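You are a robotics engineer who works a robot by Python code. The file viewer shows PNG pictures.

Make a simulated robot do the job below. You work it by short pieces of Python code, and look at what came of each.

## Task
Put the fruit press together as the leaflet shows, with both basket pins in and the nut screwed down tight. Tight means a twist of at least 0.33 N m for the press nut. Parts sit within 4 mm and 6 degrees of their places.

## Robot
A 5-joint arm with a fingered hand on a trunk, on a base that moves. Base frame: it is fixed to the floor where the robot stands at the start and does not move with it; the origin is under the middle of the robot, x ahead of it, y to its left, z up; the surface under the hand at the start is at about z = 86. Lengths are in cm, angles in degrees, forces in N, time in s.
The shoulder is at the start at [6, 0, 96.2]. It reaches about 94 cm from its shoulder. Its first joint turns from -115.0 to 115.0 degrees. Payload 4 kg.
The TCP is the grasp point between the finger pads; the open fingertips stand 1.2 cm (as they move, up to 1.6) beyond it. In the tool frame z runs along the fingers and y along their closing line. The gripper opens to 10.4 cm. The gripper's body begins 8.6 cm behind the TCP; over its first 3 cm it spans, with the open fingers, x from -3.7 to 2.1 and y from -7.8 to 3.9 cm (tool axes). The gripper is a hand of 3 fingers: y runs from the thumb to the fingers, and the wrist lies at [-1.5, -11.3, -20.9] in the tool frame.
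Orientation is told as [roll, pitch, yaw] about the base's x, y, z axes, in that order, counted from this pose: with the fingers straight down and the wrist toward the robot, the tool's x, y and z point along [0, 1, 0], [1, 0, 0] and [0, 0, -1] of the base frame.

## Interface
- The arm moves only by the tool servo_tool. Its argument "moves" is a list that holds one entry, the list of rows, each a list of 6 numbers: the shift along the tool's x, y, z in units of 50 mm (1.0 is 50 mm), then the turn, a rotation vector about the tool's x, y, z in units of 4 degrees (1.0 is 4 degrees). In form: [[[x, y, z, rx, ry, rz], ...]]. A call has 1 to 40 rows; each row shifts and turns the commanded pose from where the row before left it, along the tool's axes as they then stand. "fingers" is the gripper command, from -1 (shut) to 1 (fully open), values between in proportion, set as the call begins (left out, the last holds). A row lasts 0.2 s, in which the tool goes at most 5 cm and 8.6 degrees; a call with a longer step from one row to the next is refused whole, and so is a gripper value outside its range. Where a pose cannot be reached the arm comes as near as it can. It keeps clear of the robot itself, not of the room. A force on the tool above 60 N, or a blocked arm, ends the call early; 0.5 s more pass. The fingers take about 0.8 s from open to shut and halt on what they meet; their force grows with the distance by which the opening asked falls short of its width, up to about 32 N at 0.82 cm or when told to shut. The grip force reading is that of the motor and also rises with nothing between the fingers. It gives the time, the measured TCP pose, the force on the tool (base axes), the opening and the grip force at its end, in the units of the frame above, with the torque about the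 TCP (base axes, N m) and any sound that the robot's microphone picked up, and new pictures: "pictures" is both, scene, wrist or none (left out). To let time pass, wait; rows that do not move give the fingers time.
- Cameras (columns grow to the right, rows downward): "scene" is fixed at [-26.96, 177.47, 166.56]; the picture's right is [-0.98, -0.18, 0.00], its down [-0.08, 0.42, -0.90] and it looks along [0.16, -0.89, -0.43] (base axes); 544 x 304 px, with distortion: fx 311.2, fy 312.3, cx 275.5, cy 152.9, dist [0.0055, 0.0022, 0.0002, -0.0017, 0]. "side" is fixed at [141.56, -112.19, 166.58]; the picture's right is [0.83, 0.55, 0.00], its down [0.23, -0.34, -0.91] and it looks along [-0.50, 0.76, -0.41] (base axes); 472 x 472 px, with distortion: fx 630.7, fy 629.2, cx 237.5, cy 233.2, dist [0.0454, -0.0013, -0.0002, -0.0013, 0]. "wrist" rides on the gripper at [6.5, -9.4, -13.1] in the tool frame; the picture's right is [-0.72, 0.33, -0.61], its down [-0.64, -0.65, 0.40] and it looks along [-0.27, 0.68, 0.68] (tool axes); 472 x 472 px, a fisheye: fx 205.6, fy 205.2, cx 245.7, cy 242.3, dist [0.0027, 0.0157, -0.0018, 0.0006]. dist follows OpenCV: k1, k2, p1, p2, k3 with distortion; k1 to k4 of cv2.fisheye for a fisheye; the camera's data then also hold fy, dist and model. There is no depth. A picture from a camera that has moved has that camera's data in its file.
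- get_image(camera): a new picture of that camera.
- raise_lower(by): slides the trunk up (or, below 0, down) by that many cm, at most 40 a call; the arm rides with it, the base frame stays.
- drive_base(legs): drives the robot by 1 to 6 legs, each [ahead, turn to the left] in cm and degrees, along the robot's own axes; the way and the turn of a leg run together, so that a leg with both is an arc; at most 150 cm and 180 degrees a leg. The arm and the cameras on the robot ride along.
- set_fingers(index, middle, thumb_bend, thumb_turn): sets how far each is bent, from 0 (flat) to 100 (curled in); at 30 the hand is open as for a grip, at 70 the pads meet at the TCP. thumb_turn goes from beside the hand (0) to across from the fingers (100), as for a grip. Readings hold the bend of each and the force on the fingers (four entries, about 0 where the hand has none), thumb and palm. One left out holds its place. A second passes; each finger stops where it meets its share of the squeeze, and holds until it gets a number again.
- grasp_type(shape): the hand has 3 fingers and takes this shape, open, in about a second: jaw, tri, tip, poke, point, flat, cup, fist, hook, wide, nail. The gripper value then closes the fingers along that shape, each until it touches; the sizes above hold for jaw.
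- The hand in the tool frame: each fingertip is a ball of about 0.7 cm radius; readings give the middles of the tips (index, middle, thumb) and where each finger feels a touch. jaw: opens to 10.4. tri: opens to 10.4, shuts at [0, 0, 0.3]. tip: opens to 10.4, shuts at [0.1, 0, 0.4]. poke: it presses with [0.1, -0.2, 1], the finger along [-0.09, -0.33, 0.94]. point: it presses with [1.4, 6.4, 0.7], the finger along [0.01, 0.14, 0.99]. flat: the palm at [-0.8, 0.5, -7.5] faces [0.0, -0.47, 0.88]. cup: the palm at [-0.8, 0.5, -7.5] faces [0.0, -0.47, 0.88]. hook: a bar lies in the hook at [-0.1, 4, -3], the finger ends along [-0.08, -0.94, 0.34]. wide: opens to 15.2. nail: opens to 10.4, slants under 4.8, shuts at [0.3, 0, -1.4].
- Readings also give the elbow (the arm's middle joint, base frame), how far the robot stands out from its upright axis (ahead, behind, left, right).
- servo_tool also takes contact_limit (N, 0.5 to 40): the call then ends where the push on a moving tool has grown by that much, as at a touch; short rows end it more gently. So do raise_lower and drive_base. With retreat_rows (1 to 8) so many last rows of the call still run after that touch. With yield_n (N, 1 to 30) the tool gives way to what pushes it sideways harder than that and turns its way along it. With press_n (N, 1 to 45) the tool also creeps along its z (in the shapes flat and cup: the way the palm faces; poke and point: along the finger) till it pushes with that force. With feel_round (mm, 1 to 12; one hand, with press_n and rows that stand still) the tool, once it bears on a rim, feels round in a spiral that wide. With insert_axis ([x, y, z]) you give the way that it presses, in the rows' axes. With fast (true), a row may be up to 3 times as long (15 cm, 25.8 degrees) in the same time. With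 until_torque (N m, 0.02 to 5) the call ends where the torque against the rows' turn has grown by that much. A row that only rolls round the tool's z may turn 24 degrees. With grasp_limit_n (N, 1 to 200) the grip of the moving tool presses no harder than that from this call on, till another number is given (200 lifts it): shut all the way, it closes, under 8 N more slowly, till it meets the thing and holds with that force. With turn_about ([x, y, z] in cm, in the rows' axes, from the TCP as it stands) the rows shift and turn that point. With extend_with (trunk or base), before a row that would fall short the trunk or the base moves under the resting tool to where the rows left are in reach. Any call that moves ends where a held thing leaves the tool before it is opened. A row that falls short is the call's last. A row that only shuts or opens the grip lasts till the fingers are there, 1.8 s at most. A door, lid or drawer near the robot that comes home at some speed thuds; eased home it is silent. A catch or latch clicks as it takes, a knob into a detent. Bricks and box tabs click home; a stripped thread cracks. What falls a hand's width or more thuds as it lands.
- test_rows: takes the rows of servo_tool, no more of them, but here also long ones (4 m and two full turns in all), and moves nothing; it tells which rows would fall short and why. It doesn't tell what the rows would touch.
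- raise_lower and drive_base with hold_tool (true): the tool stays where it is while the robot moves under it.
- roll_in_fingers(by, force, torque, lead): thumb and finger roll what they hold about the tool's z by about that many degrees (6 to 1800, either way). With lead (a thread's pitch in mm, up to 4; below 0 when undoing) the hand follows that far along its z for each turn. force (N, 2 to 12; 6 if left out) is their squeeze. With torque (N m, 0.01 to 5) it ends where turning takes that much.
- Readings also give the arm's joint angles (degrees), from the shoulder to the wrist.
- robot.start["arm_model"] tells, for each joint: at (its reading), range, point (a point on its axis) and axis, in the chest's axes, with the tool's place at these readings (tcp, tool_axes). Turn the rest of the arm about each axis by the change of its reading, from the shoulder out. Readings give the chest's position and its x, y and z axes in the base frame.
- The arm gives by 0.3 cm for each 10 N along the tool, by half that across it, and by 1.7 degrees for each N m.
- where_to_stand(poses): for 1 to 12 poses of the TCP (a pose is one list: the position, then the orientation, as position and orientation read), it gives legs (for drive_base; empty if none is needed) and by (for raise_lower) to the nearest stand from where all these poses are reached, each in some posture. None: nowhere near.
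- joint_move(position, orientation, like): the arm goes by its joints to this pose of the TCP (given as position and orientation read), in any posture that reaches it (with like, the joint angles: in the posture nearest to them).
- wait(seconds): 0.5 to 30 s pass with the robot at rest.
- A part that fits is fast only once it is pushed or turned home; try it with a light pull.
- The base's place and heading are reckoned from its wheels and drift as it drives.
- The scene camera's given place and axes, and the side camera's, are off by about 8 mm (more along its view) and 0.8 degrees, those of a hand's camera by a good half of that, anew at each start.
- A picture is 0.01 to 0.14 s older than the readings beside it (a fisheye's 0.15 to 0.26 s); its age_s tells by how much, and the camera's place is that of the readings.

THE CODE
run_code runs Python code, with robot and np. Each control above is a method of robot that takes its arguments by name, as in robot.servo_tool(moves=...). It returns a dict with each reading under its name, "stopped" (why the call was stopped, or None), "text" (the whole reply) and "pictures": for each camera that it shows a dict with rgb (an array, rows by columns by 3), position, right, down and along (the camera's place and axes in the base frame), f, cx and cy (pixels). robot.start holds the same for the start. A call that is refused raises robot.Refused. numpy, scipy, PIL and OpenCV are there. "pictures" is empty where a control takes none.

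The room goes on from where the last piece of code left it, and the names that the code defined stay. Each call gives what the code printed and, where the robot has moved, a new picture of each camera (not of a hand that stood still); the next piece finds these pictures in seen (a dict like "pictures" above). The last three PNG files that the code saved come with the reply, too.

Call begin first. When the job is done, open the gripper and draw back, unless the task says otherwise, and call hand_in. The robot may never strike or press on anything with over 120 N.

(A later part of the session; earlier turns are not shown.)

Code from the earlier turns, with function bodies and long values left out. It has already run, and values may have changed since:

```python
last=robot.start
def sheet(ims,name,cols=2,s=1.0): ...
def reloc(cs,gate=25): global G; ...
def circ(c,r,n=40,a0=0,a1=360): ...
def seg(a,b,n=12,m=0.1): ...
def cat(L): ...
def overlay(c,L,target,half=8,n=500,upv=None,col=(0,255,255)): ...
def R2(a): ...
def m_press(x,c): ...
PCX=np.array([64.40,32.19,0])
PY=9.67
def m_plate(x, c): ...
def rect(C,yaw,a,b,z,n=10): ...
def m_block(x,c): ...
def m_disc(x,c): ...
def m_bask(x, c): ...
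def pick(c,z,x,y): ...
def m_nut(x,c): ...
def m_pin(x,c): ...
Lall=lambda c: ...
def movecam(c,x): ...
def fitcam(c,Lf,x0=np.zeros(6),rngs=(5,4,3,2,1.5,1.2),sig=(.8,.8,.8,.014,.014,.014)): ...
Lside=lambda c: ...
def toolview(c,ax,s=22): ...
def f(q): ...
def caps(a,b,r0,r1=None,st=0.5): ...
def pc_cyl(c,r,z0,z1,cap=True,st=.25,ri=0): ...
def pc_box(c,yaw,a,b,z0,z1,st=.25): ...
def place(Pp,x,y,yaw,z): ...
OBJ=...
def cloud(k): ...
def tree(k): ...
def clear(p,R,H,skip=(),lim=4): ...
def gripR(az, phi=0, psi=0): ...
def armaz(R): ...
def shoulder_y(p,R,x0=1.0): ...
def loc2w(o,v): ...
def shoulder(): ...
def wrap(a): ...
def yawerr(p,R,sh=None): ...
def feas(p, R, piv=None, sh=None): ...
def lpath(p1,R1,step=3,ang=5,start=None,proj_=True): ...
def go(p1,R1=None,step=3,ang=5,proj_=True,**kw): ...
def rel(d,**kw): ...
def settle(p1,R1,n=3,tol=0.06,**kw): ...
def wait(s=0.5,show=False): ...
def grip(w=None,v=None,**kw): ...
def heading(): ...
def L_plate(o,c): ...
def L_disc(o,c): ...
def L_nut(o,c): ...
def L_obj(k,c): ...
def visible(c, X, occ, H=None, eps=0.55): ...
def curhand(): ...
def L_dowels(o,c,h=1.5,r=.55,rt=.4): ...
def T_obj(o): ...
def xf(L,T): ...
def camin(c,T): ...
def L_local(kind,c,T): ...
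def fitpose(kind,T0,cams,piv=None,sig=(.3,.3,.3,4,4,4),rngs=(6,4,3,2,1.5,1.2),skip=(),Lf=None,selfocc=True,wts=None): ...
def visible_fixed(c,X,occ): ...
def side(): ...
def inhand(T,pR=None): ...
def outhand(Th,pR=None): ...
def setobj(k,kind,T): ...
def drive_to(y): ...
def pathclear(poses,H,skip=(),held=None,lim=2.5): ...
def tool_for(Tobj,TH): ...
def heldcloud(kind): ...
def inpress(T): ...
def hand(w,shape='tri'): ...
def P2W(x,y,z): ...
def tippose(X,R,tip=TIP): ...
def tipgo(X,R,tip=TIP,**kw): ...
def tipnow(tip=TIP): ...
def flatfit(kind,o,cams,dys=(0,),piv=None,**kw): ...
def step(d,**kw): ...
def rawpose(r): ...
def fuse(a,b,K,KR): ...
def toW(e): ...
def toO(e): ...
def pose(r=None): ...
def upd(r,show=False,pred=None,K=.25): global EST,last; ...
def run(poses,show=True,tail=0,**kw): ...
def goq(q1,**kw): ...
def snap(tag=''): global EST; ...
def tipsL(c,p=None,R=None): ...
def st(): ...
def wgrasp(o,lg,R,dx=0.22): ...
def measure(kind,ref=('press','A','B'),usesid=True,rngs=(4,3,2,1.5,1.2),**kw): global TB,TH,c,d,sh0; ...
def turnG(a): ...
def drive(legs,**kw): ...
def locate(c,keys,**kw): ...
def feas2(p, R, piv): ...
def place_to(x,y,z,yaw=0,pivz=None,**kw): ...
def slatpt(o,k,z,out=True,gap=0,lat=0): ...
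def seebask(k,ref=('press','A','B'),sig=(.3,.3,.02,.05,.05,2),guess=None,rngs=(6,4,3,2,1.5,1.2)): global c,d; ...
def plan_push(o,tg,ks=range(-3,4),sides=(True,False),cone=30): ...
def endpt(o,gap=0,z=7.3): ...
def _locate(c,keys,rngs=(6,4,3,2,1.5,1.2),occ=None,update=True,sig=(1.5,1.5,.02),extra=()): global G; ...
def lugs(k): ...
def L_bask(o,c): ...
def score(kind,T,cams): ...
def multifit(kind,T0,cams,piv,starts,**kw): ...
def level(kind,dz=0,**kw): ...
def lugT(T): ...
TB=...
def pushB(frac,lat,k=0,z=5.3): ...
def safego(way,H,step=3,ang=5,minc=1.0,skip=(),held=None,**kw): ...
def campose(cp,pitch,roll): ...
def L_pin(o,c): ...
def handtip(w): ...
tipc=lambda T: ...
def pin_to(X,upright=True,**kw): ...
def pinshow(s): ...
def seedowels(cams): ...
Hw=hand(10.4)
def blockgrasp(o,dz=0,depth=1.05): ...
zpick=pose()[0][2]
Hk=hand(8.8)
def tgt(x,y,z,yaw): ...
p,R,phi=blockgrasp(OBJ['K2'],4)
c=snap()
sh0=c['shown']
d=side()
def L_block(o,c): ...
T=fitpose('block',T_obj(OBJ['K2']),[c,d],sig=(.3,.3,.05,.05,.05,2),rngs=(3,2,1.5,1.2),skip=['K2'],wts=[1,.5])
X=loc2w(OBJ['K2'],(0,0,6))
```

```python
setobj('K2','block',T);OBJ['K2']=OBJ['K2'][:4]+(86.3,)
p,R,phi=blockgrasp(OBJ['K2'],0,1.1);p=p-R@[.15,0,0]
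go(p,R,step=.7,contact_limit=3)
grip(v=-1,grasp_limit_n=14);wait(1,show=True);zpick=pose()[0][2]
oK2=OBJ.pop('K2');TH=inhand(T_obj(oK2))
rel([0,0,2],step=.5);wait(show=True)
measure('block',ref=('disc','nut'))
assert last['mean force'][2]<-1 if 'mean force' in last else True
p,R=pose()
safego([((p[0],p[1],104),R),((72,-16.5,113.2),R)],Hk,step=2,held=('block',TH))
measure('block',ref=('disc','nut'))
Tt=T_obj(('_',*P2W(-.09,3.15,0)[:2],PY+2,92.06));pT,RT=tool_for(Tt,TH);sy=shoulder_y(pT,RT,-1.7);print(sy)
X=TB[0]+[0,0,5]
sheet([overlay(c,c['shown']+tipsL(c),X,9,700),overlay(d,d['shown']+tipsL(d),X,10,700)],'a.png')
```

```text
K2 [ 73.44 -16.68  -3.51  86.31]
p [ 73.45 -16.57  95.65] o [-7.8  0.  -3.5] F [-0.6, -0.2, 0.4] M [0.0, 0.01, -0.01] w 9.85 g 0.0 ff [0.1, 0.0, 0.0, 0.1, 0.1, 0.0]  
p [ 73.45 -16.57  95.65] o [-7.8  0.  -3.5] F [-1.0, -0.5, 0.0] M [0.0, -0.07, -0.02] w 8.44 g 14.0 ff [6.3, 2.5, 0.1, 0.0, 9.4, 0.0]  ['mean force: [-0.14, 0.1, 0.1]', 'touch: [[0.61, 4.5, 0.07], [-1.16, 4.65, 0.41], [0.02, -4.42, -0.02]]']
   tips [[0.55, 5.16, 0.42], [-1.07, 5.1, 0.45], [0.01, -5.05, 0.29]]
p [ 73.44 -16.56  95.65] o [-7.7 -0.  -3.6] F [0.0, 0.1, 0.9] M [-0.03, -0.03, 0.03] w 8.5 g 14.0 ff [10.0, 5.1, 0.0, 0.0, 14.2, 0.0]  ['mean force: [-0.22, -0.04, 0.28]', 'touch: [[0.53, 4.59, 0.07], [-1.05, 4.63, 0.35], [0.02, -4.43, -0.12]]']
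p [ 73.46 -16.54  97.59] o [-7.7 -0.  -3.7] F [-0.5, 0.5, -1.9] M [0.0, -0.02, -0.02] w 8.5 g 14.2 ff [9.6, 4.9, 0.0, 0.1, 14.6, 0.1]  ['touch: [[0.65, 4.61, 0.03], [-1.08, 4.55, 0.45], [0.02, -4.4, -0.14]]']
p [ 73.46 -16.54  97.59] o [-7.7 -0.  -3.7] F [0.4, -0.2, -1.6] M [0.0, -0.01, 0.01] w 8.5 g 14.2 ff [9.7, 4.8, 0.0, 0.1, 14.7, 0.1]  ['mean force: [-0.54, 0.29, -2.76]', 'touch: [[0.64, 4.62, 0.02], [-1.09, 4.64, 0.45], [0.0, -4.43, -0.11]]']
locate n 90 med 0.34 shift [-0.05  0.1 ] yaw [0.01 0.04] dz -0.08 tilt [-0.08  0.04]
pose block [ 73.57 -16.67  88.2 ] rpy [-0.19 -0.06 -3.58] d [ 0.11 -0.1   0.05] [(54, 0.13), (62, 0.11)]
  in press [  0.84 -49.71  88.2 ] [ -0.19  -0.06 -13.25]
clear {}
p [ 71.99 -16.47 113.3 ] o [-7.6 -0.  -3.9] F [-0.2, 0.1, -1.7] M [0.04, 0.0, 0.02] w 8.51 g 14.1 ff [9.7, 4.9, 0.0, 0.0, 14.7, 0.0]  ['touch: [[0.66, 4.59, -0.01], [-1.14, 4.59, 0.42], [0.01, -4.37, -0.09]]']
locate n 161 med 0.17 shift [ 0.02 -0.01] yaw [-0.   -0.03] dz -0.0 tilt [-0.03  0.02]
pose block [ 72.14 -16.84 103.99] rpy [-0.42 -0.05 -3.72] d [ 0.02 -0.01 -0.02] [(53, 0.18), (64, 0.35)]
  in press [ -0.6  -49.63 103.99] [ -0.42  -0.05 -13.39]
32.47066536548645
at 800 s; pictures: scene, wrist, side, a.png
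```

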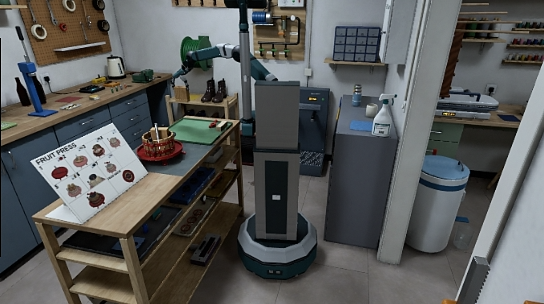

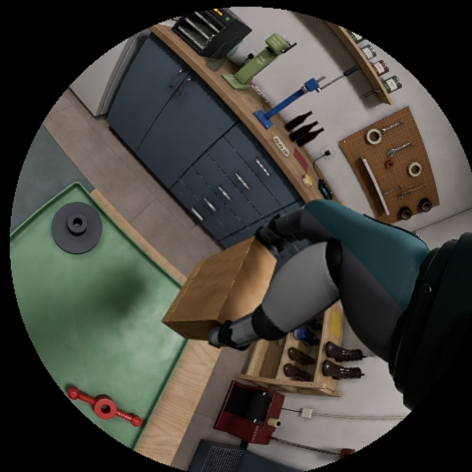

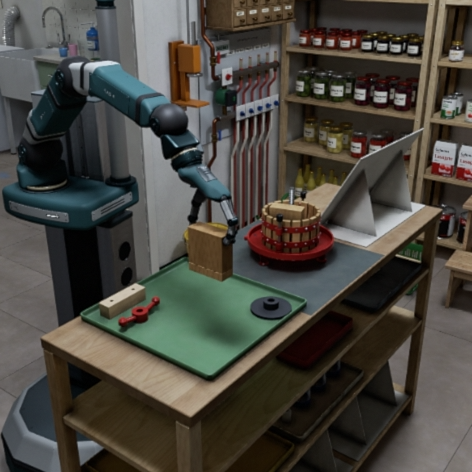

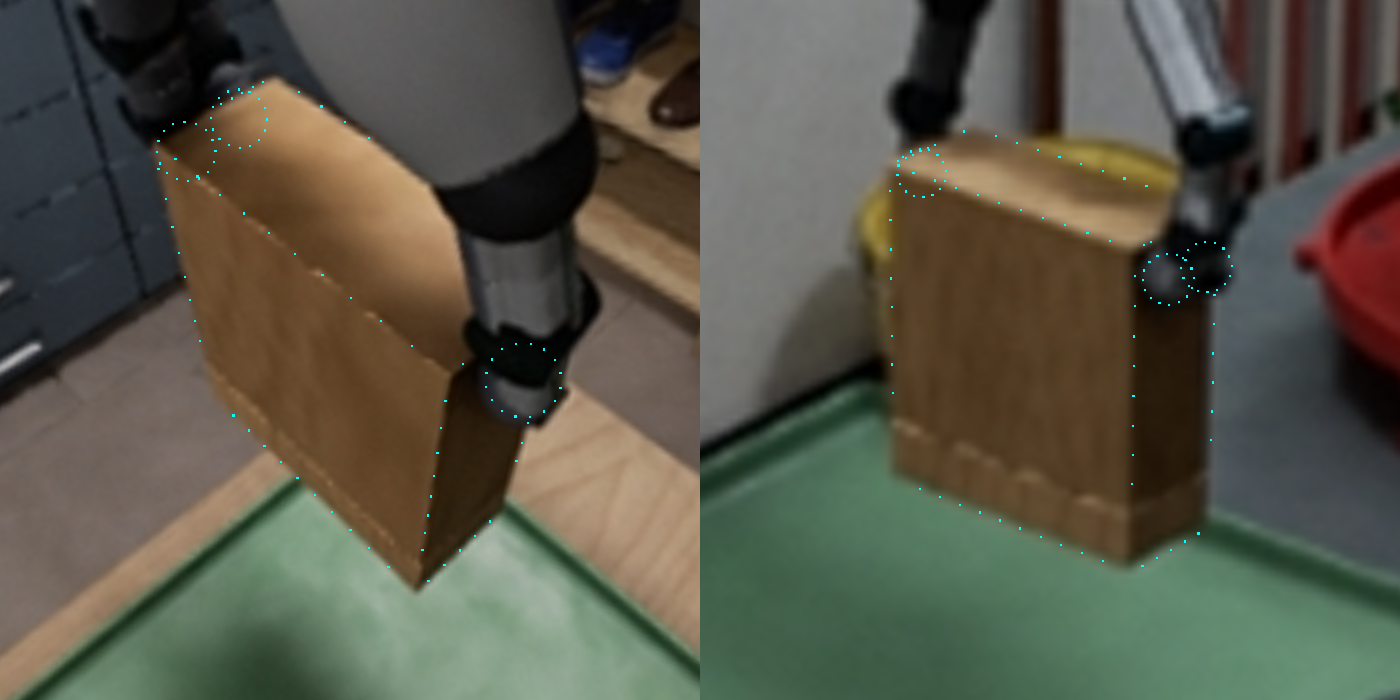

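```python
drive_to(32.6);st()
c=snap();reloc(c);locate(c,['press','B1','B2','K1'],rngs=(5,4,3,2,1.5,1.2),extra=[heldcloud('block')])
measure('block',ref=('press','B1','B2','K1'))
p,R=pose();pT,RT=tgt(-.09,3.7,108,2);print(inpress(outhand(TH,(pT,RT))))
if safego([(p+[0,0,4.2],R),(pT,RT),tgt(-.09,3.6,103,2)],Hk,step=1.5,ang=2,held=('block',TH),minc=.6):
    go(*tgt(-.09,3.25,100.8,2),step=.6,contact_limit=3)
    measure('block',ref=('press','B1','B2','K1'))
    X=TB[0]+[0,0,2]
    sheet([overlay(c,sh0+c['shown'],X,11,700),overlay(d,d['shown'],X,12,700)],'a.png')
```

```text
drive None base [ -2.2   38.36 115.24] heading -83.55 shoulder [-1.53 32.39] ['touch: [[0.6, 4.61, -0.04], [-1.09, 4.59, 0.39], [0.05, -4.37, -0.1]]']
p [ 68.34  15.67 113.33] o [-7.6 -0.1 -4. ] F [-0.3, -0.5, -2.4] M [0.03, 0.01, -0.03] w 8.51 g 14.5 ff [9.8, 5.0, 0.0, 0.1, 14.7, 0.0]  ['mean force: [0.15, 0.05, -2.05]', 'touch: [[0.64, 4.53, 0.03], [-1.1, 4.58, 0.4], [0.02, -4.47, -0.08]]']
reloc n 66 inl 47 med 0.61 G [0.32 0.34] 0.64 tcp shift [0.07 0.18 0.  ]
locate n 410 med 0.31 shift [-0.11  0.04] yaw [-0.14 -0.  ] dz -0.01 tilt [-0.12 -0.01]
locate n 410 med 0.29 shift [-0. -0.] yaw [0.   0.01] dz -0.01 tilt [-0.12 -0.02]
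pose block [ 68.41  15.69 103.97] rpy [-0.02  0.11 -3.69] d [ 0.02 -0.01 -0.06] [(54, 0.1), (65, 0.19)]
  in press [  1.18 -16.94 103.97] [ -0.02   0.11 -13.36]
(array([ -0.09,   3.7 , 108.  ]), array([ 0.  , -0.  ,  3.07]))
clear {'h_press': (1.09, (63.5, 35.9, 112.4))}
p [ 63.4   35.87 112.38] o [-7.8 -0.2 12.3] F [-0.5, 0.1, -3.1] M [0.0, 0.01, 0.03] w 8.59 g 13.9 ff [9.7, 4.9, 0.0, 0.0, 14.7, 0.0]  ['touch: [[0.55, 4.61, -0.09], [-1.05, 4.57, 0.4], [-0.08, -4.37, 0.01]]']
p [ 63.56  35.57 110.2 ] o [-7.7 -0.2 11.9] F [-0.8, -0.2, -2.2] M [0.03, -0.02, 0.02] w 8.59 g 14.0 ff [9.7, 5.0, 0.1, 0.1, 14.6, 0.0]  ['touch: [[0.56, 4.56, -0.08], [-1.14, 4.59, 0.39], [0.0, -4.41, -0.03]]']
locate n 348 med 0.2 shift [ 0.05 -0.17] yaw [-0.01 -0.08] dz -0.04 tilt [ 0.01 -0.07]
pose block [ 63.72  35.26 100.81] rpy [ 0.23  0.14 11.89] d [-0.04  0.03  0.03] [(54, 0.11), (53, 0.11)]
  in press [ -0.16   3.14 100.81] [0.23 0.14 2.22]
at 810 s; pictures: scene, wrist, side, a.png
```

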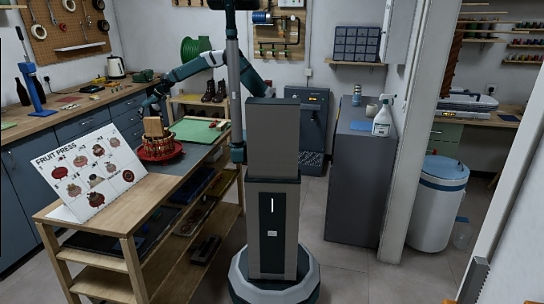

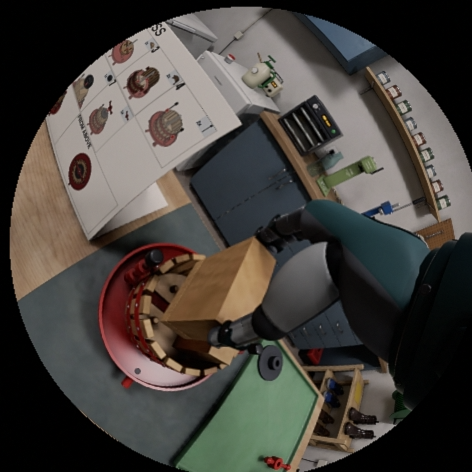

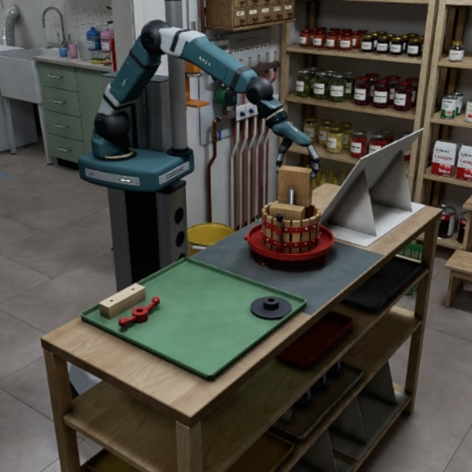

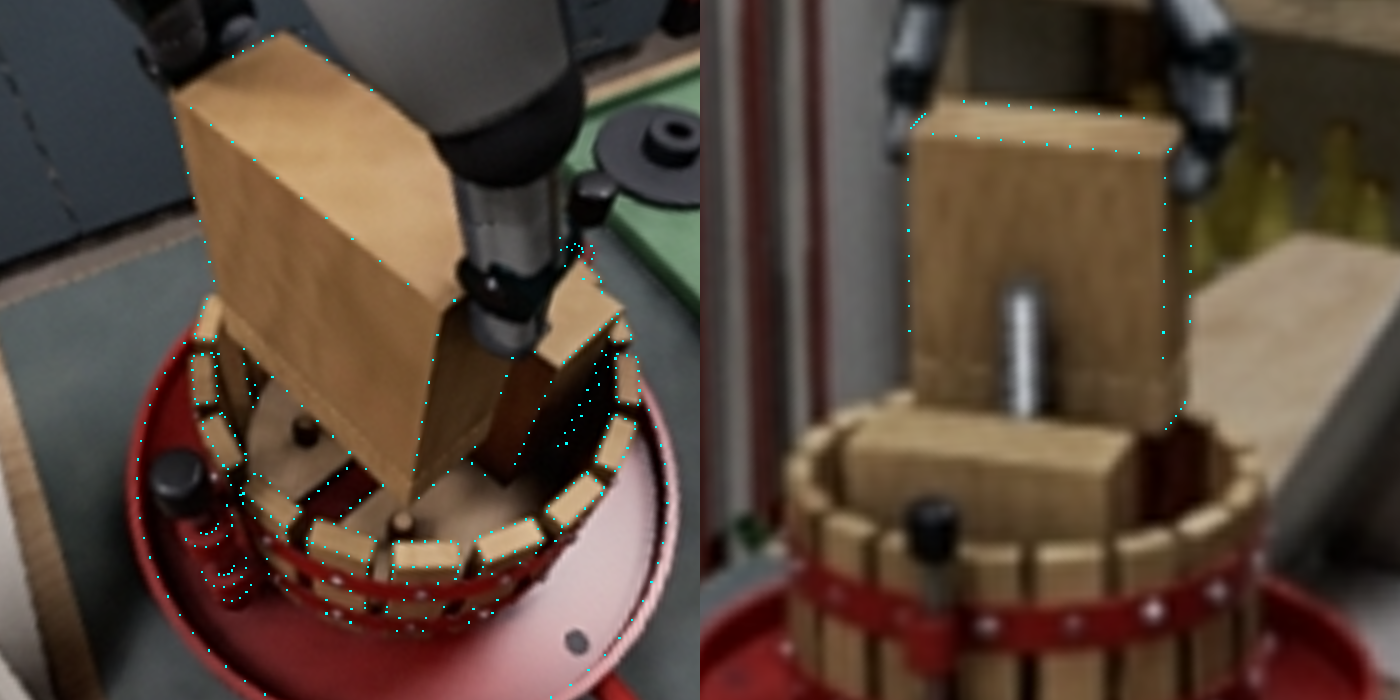

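```python
cD=c
im0=overlay(c,[circ(P2W(x,y,93.65),.38,12) for x,y in((2.84,3.25),(-3.02,3.04))],P2W(0,3,93.5),5,700)
go(*tgt(-.1,3.12,94.1,2),step=.8,contact_limit=3)
measure('block',ref=('press','B1','B2','K1'))
e=inpress(TB)
place_to(-.1,3.12,93.9,2.0,pivz=.3,step=.3,ang=.7,show=False)
rel([0,0,-2.2],step=.2,contact_limit=5);wait(show=True);print('above pick',pose()[0][2]-zpick)
measure('block',ref=('press','B1','B2','K1'))
X=TB[0]+[0,0,4]
sheet([im0,overlay(c,sh0+c['shown'],X,9,700),overlay(d,d['shown'],X,12,700)],'a.png')
```

```text
p [ 63.65  35.4  103.49] o [-7.6 -0.2 11.9] F [0.2, -0.4, -2.8] M [0.0, 0.0, 0.03] w 8.59 g 13.4 ff [9.6, 5.0, 0.0, 0.1, 14.7, 0.0]  ['touch: [[0.54, 4.6, -0.07], [-1.09, 4.59, 0.43], [-0.02, -4.34, 0.03]]']
locate n 360 med 0.23 shift [0.03 0.02] yaw [-0.02 -0.1 ] dz -0.06 tilt [ 0.04 -0.  ]
pose block [63.87 35.28 94.02] rpy [ 0.11  0.01 12.03] d [ 0.02 -0.01 -0.03] [(42, 0.11), (38, 0.15)]
  in press [-0.    3.14 94.02] [0.11 0.01 2.36]
  roll needed 0.18
p [ 63.71  35.23 101.49] o [-7.8 -0.4 11.8] F [-0.6, -0.1, -0.3] M [-0.04, 0.0, 0.0] w 8.59 g 14.6 ff [9.7, 4.9, 0.1, 0.0, 14.6, 0.0] STOP stopped in row 12: the force on the tool changed by as much as was ask ['touch: [[0.58, 4.62, -0.11], [-1.1, 4.5, 0.41], [-0.03, -4.39, -0.1]]']
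p [ 63.71  35.23 101.49] o [-7.8 -0.4 11.8] F [-0.4, -1.1, -1.6] M [0.0, 0.03, 0.0] w 8.59 g 14.4 ff [9.6, 5.0, 0.2, 0.0, 14.6, 0.1]  ['mean force: [-0.14, 0.12, -1.13]', 'touch: [[0.6, 4.61, -0.11], [-1.11, 4.59, 0.42], [-0.06, -4.42, -0.01]]']
above pick 5.839120795345863
locate n 385 med 0.22 shift [-0.04 -0.  ] yaw [-0.02 -0.11] dz -0.12 tilt [ 0.06 -0.05]
pose block [63.83 35.11 92.  ] rpy [-0.09 -0.04 11.79] d [-0.02  0.01  0.02] [(34, 0.08), (30, 0.13)]
  in press [-0.07  2.97 92.  ] [-0.09 -0.04  2.12]
at 819 s; pictures: scene, wrist, side, a.png
```

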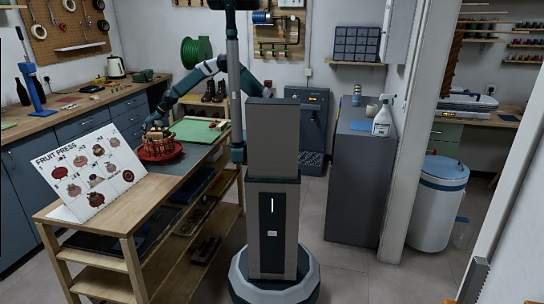

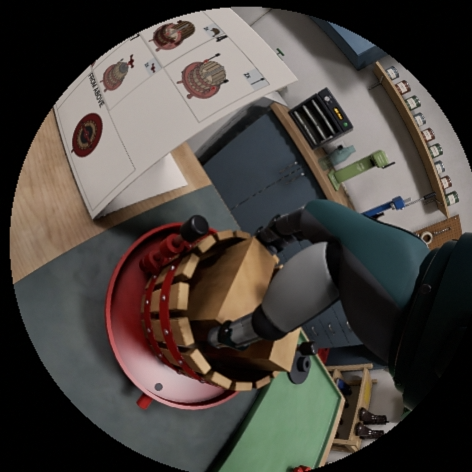

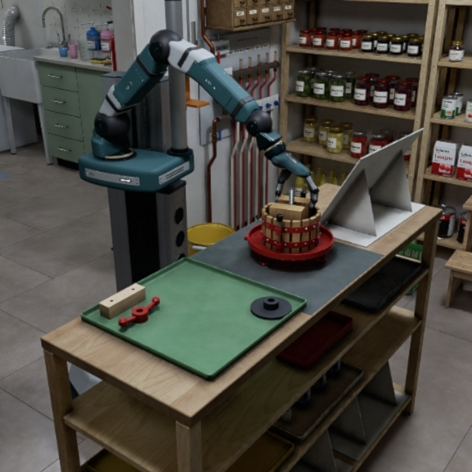

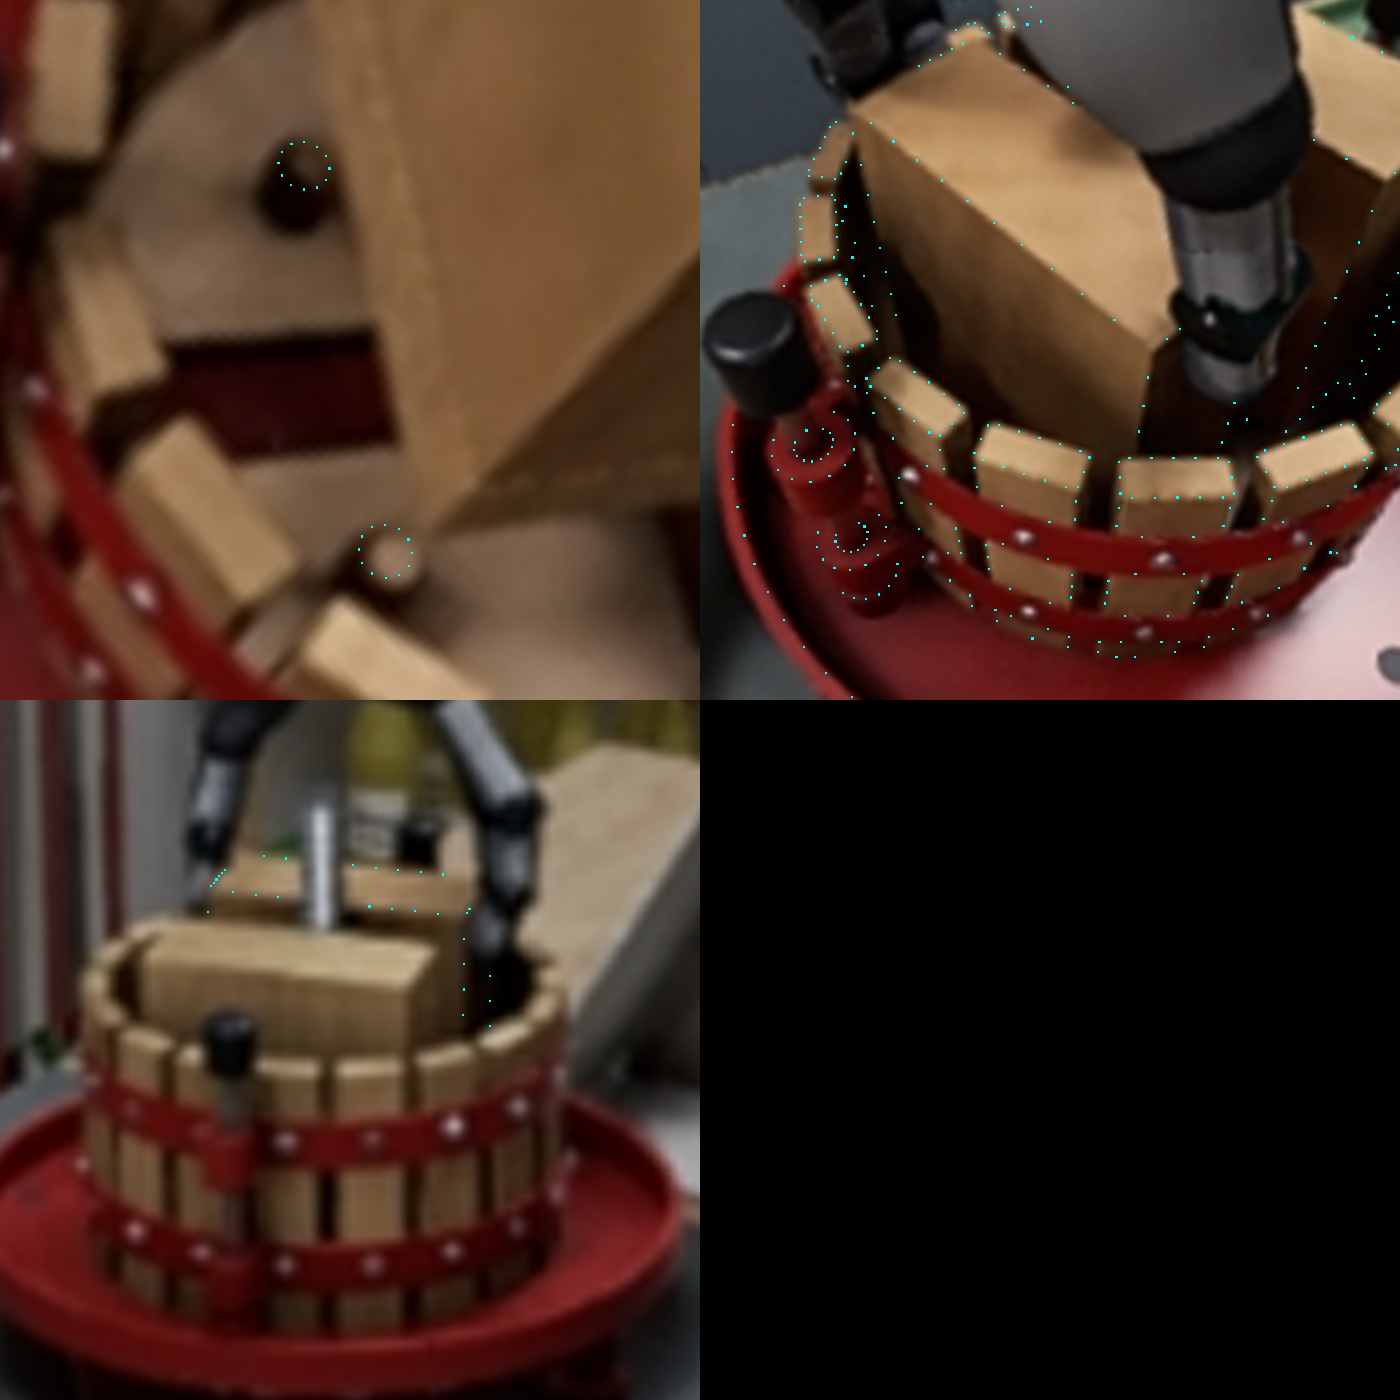

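```python
step([0,0,.2]);step(R2(PY)@[.03,.25,0]);wait(show=True)
measure('block',ref=('press','B1','B2','K1'))
step([0,0,-.3]);wait(show=True)
measure('block',ref=('press','B1','B2','K1'))
```

```text
p [ 63.73  35.49 101.75] o [-7.7 -0.4 11.8] F [0.2, -0.4, -2.1] M [-0.04, 0.02, -0.02] w 8.53 g 14.1 ff [10.0, 4.8, 0.0, 0.0, 14.8, 0.1]  ['mean force: [0.25, -0.4, -2.3]', 'touch: [[0.56, 4.49, 0.08], [-1.1, 4.5, 0.43], [0.05, -4.52, -0.08]]']
locate n 374 med 0.22 shift [-0.08 -0.  ] yaw [-0.01 -0.03] dz -0.18 tilt [ 0.08 -0.05]
pose block [63.83 35.3  92.18] rpy [-0.33 -0.21 12.11] d [-0.03 -0.03 -0.  ] [(33, 0.11), (34, 0.14)]
  in press [-0.04  3.16 92.18] [-0.33 -0.21  2.44]
p [ 63.61  35.54 101.52] o [-7.6 -0.4 11.8] F [0.7, -0.9, -0.3] M [-0.04, 0.05, -0.02] w 8.51 g 14.2 ff [9.9, 4.8, 0.1, 0.1, 14.7, 0.0]  ['mean force: [0.47, -0.82, 0.65]', 'touch: [[0.59, 4.47, 0.13], [-1.18, 4.55, 0.35], [0.13, -4.48, -0.03]]']
locate n 375 med 0.2 shift [-0.03 -0.  ] yaw [-0.01 -0.08] dz -0.15 tilt [ 0.02 -0.05]
pose block [63.77 35.33 92.  ] rpy [-0.37 -0.28 12.15] d [ 0.01 -0.01  0.02] [(33, 0.11), (34, 0.16)]
  in press [-0.09  3.2  92.  ] [-0.37 -0.28  2.48]
at 823 s; pictures: scene, wrist, side
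```

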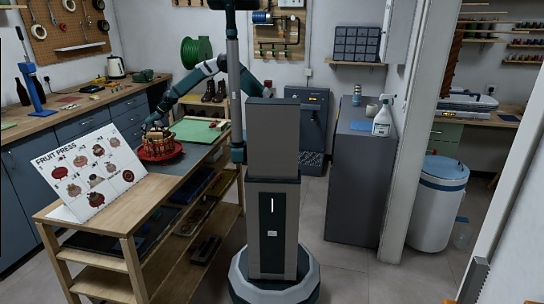

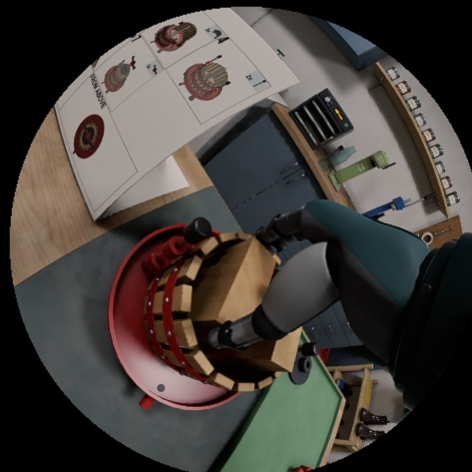

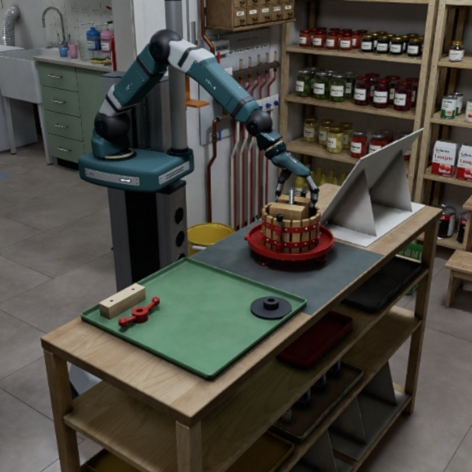

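```python
grip(10.2);OBJ['K2']=('block',*P2W(-.09,3.2,0)[:2],PY+2.4,92.05)
rel([0,0,3.5],step=.7,contact_limit=4,show=False);rel([0,0,6],step=2,show=False)
grip(5)
(p,R),q,e=campose(P2W(0,0,123),146,0)
safego([(p,R)],hand(5))
wait();c=snap();locate(c,['press','B1','B2'],rngs=(3,2,1.5,1.2));print(R2(-PY)@(c['position']-PCX));d=side()
L=[]
for k in('K1','K2'):
    T=fitpose('block',T_obj(OBJ[k]),[c,d],piv=loc2w(OBJ[k],(0,0,10)),sig=(.3,.3,.2,.1,.1,2),rngs=(3,2,1.5,1.2),skip=[k],wts=[1,.5]);print(k,inpress(T));L+=c['shown']
for k in('B1','B2'):
    T=fitpose('bask',T_obj(OBJ[k]),[c,d],sig=(.3,.3,.1,.1,.1,2),rngs=(2,1.5,1.2),skip=[k],wts=[1,.5]);print(k,inpress(T))
seedowels([c])
sheet([overlay(c,None,P2W(0,0,100),11,700,upv=R2(PY)@[1,0,0]),overlay(c,L,P2W(0,0,100),11,700,upv=R2(PY)@[1,0,0])],'a.png')
```

```text
p [ 63.57  35.58 101.32] o [-7.6 -0.4 11.8] F [0.6, 0.3, 0.6] M [-0.01, -0.03, 0.01] w 9.47 g 0.0 ff [0.0, 0.1, 0.0, 0.0, 0.0, 0.1]  ['mean force: [0.3, -0.03, 0.36]']
   tips [[0.54, 5.73, 0.33], [-1.11, 5.89, 0.42], [0.02, -5.89, 0.23]]
p [ 63.58  35.62 110.9 ] o [-7.6 -0.4 11.8] F [0.4, 0.0, -0.2] M [-0.03, 0.0, -0.02] w 4.56 g 0.1 ff [0.0, 0.1, 0.1, 0.0, 0.0, 0.0]  ['mean force: [0.1, 0.13, -0.12]']
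   tips [[0.67, 2.76, 0.42], [-1.18, 3.12, 0.28], [-0.04, -2.86, 0.16]]
clear {}
p [ 71.7   24.3  109.49] o [ 0.1  3.  -7.9] F [0.6, -0.4, -0.4] M [-0.03, -0.01, 0.04] w 5.0 g 0.1 ff [0.0, 0.0, 0.0, 0.0, 0.0, 0.0]  
locate n 483 med 0.24 shift [ 0.03 -0.06] yaw [-0.01 -0.05] dz -0.03 tilt [-0.04 -0.11]
[ -0.28   0.08 123.09]
pose block [64.83 28.91 92.11] rpy [-0.    0.   12.27] d [-0.    0.03  0.05] [(42, 0.1), (50, 0.44)]
K1 (array([-0.13, -3.31, 92.11]), array([-0. ,  0. ,  2.6]))
pose block [63.61 35.34 92.09] rpy [-0.   -0.   12.35] d [-0.16  0.01  0.04] [(43, 0.08), (38, 0.13)]
K2 (array([-0.25,  3.24, 92.09]), array([-0.  , -0.  ,  2.68]))
pose bask [64.4  32.23 90.27] rpy [-0.01  0.    8.9 ] d [0.   0.09 0.02] [(209, 0.11), (246, 0.35)]
B1 (array([ 0.  ,  0.04, 90.27]), array([-0.01,  0.  , -0.77]))
pose bask [64.31 32.18 90.28] rpy [  -0.01   -0.   -170.83] d [ 0.02 -0.01  0.03] [(197, 0.12), (170, 0.31)]
B2 (array([-0.09,  0.  , 90.28]), array([ -0.01,  -0.  , 179.5 ]))
pose plate [64.29 32.24 90.25] rpy [-0.    0.    9.47] d [0.02 0.01 0.  ] [(8, 0.12)]
A (array([-0.1 ,  0.07, 90.25]), array([-0. ,  0. , -0.2])) [array([2.86, 3.26]), array([ 2.84, -3.14])]
pose plate [64.28 32.09 90.25] rpy [   0.     -0.   -169.61] d [-0.1   0.02  0.  ] [(11, 0.13)]
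B (array([-0.14, -0.08, 90.25]), array([   0.  ,   -0.  , -179.28])) [array([-3.05, -3.32]), array([-3.13,  3.08])]
at 836 s; pictures: scene, wrist, side, a.png
```

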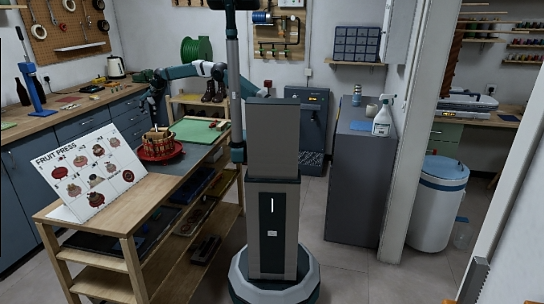

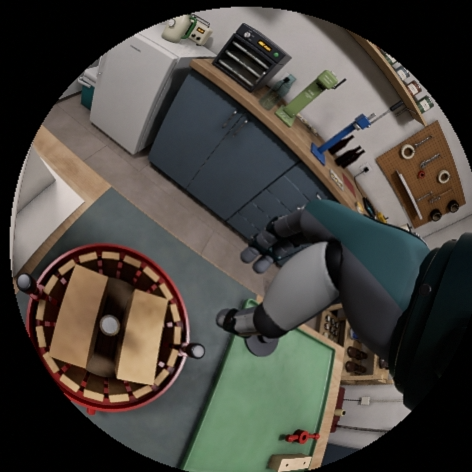

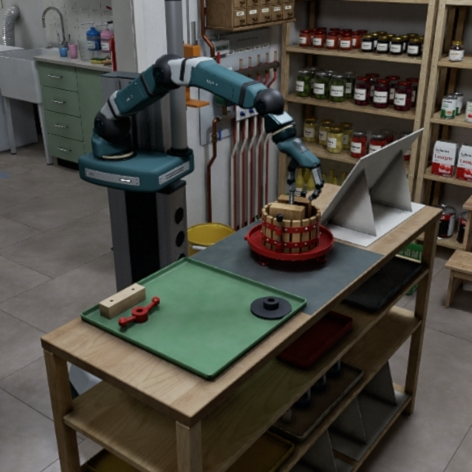

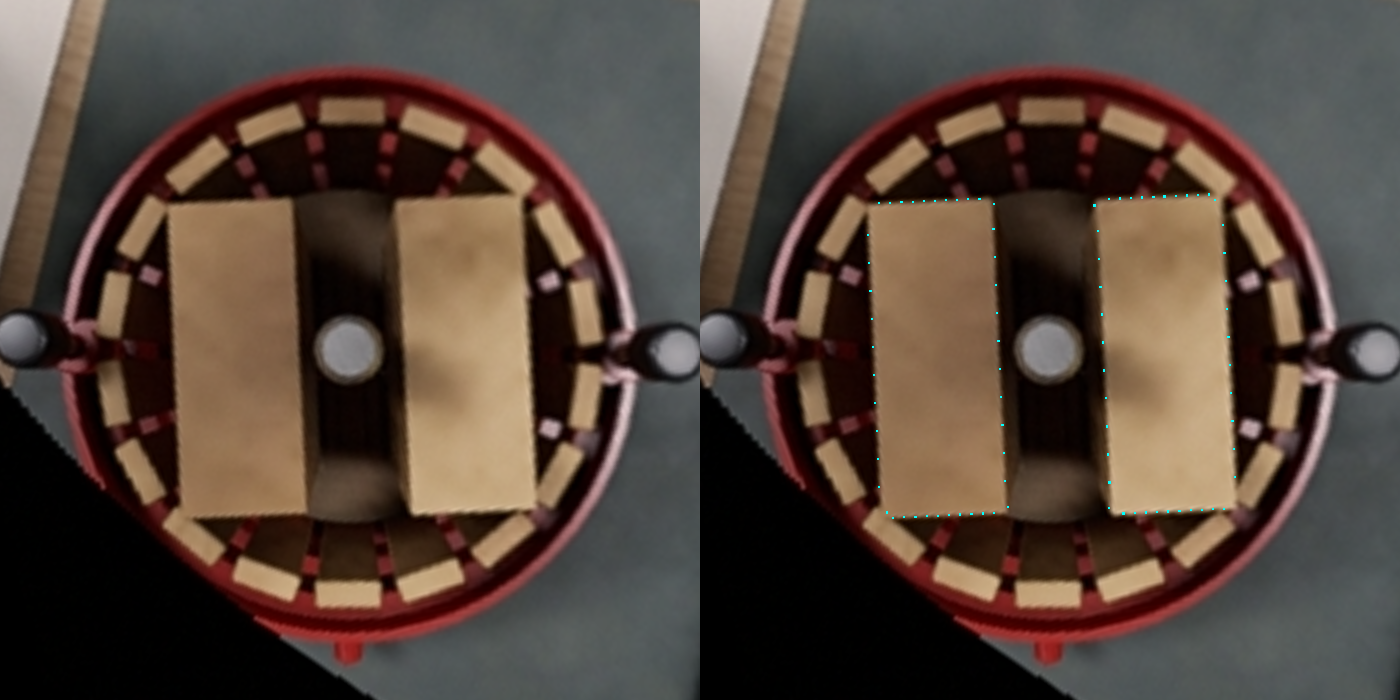

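```python
OBJ['K2']=('block',*P2W(-.25,3.24,0)[:2],PY+2.68,92.08);OBJ['K1']=('block',*P2W(-.13,-3.31,0)[:2],PY+2.6,92.08)
grip(10.4)
p,R,phi=blockgrasp(OBJ['K2'],0,1.0);p=p-R@[.15,0,0];print(phi)
if safego([((p[0],p[1],110),R),(p+[0,0,2.5],R)],Hw,skip=['K2']):
    wait();c=snap();locate(c,['press','B1','B2','K1','K2'],rngs=(3,2,1.5,1.2))
    go(p,R,step=.6,contact_limit=3)
    grip(v=-1,grasp_limit_n=12);wait(1,show=True)
    oK2=OBJ.pop('K2');TH=inhand(T_obj(oK2))
    measure('block',ref=('press','B1','B2','K1'))
    step([0,0,.2]);place_to(.08,3.2,92.2,1.2,pivz=.3,step=.15,ang=.5,contact_limit=5);wait(show=True)
    measure('block',ref=('press','B1','B2','K1'))
```

```text
p [ 71.71  24.23 109.46] o [ 0.2  2.8 -8.1] F [-1.3, -0.5, 0.6] M [0.01, 0.0, -0.03] w 9.77 g 0.1 ff [0.0, 0.1, 0.1, 0.0, 0.0, 0.1]  ['mean force: [-0.1, 0.03, 0.01]']
   tips [[0.62, 5.93, 0.28], [-1.08, 5.91, 0.38], [-0.01, -5.93, 0.18]]
7.997063165081467
clear {}
p [ 63.62  35.37 104.01] o [-8.   0.1 12.2] F [-0.4, 0.1, 0.1] M [0.01, 0.01, -0.01] w 9.77 g 0.1 ff [0.0, 0.1, 0.0, 0.1, 0.0, 0.0]  
locate n 451 med 0.2 shift [0.01 0.03] yaw [-0.   -0.02] dz -0.12 tilt [ 0.02 -0.02]
p [ 63.58  35.46 101.58] o [-7.9  0.1 12.2] F [-0.3, 0.2, -0.5] M [0.03, 0.02, 0.01] w 9.77 g 0.1 ff [0.0, 0.1, 0.1, 0.0, 0.0, 0.0]  
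p [ 63.58  35.46 101.58] o [-7.9  0.1 12.2] F [-0.9, 0.0, 0.0] M [-0.01, -0.01, -0.04] w 8.5 g 12.0 ff [3.7, 1.5, 0.1, 0.1, 5.8, 0.1]  ['mean force: [0.2, -0.17, 0.23]', 'touch: [[0.56, 4.34, 0.37], [-1.07, 4.43, 0.38], [0.02, -4.59, -0.4]]']
   tips [[0.55, 4.91, 0.35], [-1.03, 5.02, 0.41], [0.02, -5.28, 0.37]]
p [ 63.58  35.46 101.58] o [-7.9  0.1 12.2] F [0.0, -0.4, -0.5] M [-0.01, -0.01, -0.02] w 8.45 g 11.4 ff [7.8, 3.9, 0.0, 0.1, 12.1, 0.0]  ['mean force: [-0.37, 0.0, -0.02]', 'touch: [[0.61, 4.38, 0.41], [-1.09, 4.42, 0.36], [-0.05, -4.61, -0.32]]']
locate n 379 med 0.23 shift [ 0.09 -0.06] yaw [-0.   -0.01] dz -0.03 tilt [ 0.04 -0.02]
pose block [63.74 35.27 92.01] rpy [-0.27 -0.26 12.54] d [-0.01  0.06 -0.06] [(36, 0.08), (29, 0.17)]
  in press [-0.13  3.15 92.01] [-0.27 -0.26  2.87]
  roll needed 0.82
p [ 63.92  35.28 101.77] o [-6.9  0.1 10.9] F [0.3, 0.4, -2.3] M [0.0, 0.03, 0.01] w 8.34 g 12.2 ff [8.1, 4.2, 0.1, 0.0, 12.2, 0.0]  ['touch: [[0.6, 4.36, 0.43], [-1.04, 4.34, 0.46], [-0.09, -4.61, -0.27]]']
p [ 63.92  35.28 101.77] o [-6.9  0.1 10.9] F [-0.2, -0.1, -2.3] M [-0.02, 0.01, 0.02] w 8.34 g 11.7 ff [8.1, 4.3, 0.0, 0.0, 12.2, 0.1]  ['mean force: [0.33, 0.3, -1.79]', 'touch: [[0.62, 4.39, 0.49], [-1.19, 4.36, 0.4], [-0.13, -4.61, -0.18]]']
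locate n 372 med 0.24 shift [-0.08  0.01] yaw [-0.02 -0.11] dz -0.13 tilt [ 0.02 -0.1 ]
pose block [63.84 35.29 92.1 ] rpy [ 0.65 -0.04 11.7 ] d [-0.01 -0.03 -0.  ] [(36, 0.09), (31, 0.15)]
  in press [-0.03  3.15 92.1 ] [ 0.65 -0.04  2.03]
at 854 s; pictures: scene, wrist, side
```

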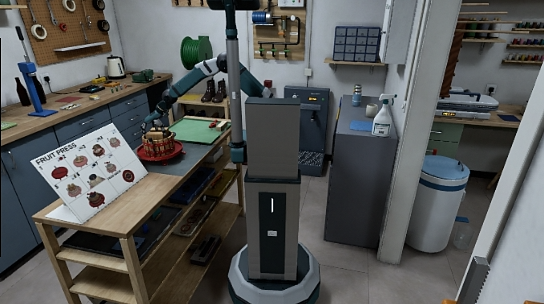

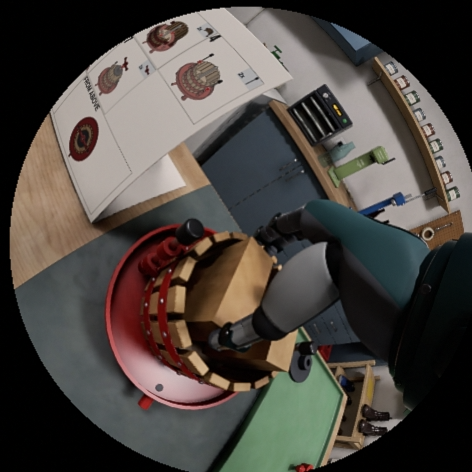

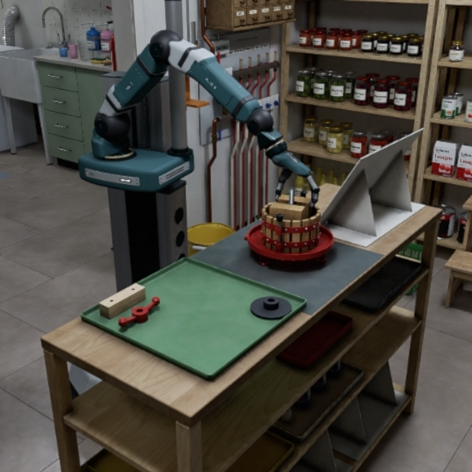

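```python
step(R2(PY)@[.1,.03,0]);step([0,0,-.22]);wait(show=True)
grip(10.2);OBJ['K2']=('block',*P2W(0,3.2,0)[:2],PY+2,92.08)
rel([0,0,3.5],step=.7,contact_limit=4,show=False);rel([0,0,6],step=2,show=False)
grip(5)
def topcheck(z=123):
    global c,d
    (p,R),q,e=campose(P2W(0,0,z),146,0)
    safego([(p,R)],hand(5))
    wait();c=snap();locate(c,['press','B1','B2'],rngs=(3,2,1.5,1.2));print(R2(-PY)@(c['position']-PCX));d=side()
    L=[]
    for k in('K1','K2'):
        T=fitpose('block',T_obj(OBJ[k]),[c,d],piv=loc2w(OBJ[k],(0,0,10)),sig=(.3,.3,.2,.1,.1,2),rngs=(3,2,1.5,1.2),skip=[k],wts=[1,.5]);print(k,inpress(T));L+=c['shown'];setobj(k,'block',T)
    sheet([overlay(c,None,P2W(0,0,100),11,700,upv=R2(PY)@[1,0,0]),overlay(c,L,P2W(0,0,100),11,700,upv=R2(PY)@[1,0,0])],'a.png')
topcheck()
```

```text
p [ 63.94  35.37 101.71] o [-6.9  0.  10.9] F [0.0, 1.1, 0.6] M [-0.02, 0.02, 0.01] w 8.42 g 11.4 ff [8.2, 4.3, 0.0, 0.0, 12.1, 0.0]  ['mean force: [0.31, 0.81, 0.0]', 'touch: [[0.6, 4.41, 0.38], [-1.1, 4.39, 0.38], [-0.03, -4.63, -0.31]]']
p [ 63.94  35.37 101.71] o [-6.9  0.  10.9] F [0.5, 0.1, -0.3] M [0.01, -0.03, -0.03] w 9.47 g 0.1 ff [0.0, 0.0, 0.0, 0.1, 0.1, 0.1]  ['mean force: [0.24, 0.01, 0.03]']
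   tips [[0.63, 5.8, 0.32], [-1.07, 5.78, 0.4], [0.0, -5.9, 0.24]]
p [ 63.95  35.33 111.19] o [-6.8 -0.1 10.5] F [-1.1, 0.1, -0.1] M [-0.01, -0.02, -0.01] w 4.99 g 0.0 ff [0.1, 0.0, 0.0, 0.1, 0.0, 0.0]  ['mean force: [0.05, 0.05, -0.1]']
   tips [[0.57, 3.24, 0.34], [-1.12, 3.2, 0.38], [-0.01, -3.23, 0.32]]
clear {}
p [ 71.72  24.22 109.48] o [ 0.   3.1 -7.9] F [0.1, 0.9, -0.6] M [0.02, 0.0, -0.03] w 4.98 g 0.0 ff [0.0, 0.0, 0.1, 0.0, 0.0, 0.1]  
locate n 490 med 0.23 shift [-0.03  0.09] yaw [-0.01 -0.03] dz -0.03 tilt [-0.03 -0.12]
[ -0.31   0.1  123.12]
pose block [64.87 28.92 92.1 ] rpy [-0.   -0.   12.02] d [0.04 0.02 0.02] [(42, 0.11), (49, 0.39)]
K1 (array([-0.09, -3.3 , 92.1 ]), array([-0.  , -0.  ,  2.35]))
K1 [64.87 28.92 12.02 92.1 ]
pose block [63.85 35.35 92.08] rpy [-0.   -0.   11.42] d [-0.01  0.    0.  ] [(42, 0.09), (42, 0.21)]
K2 (array([-0.01,  3.2 , 92.08]), array([-0.  , -0.  ,  1.75]))
K2 [63.85 35.35 11.42 92.08]
at 865 s; pictures: scene, wrist, side, a.png
```

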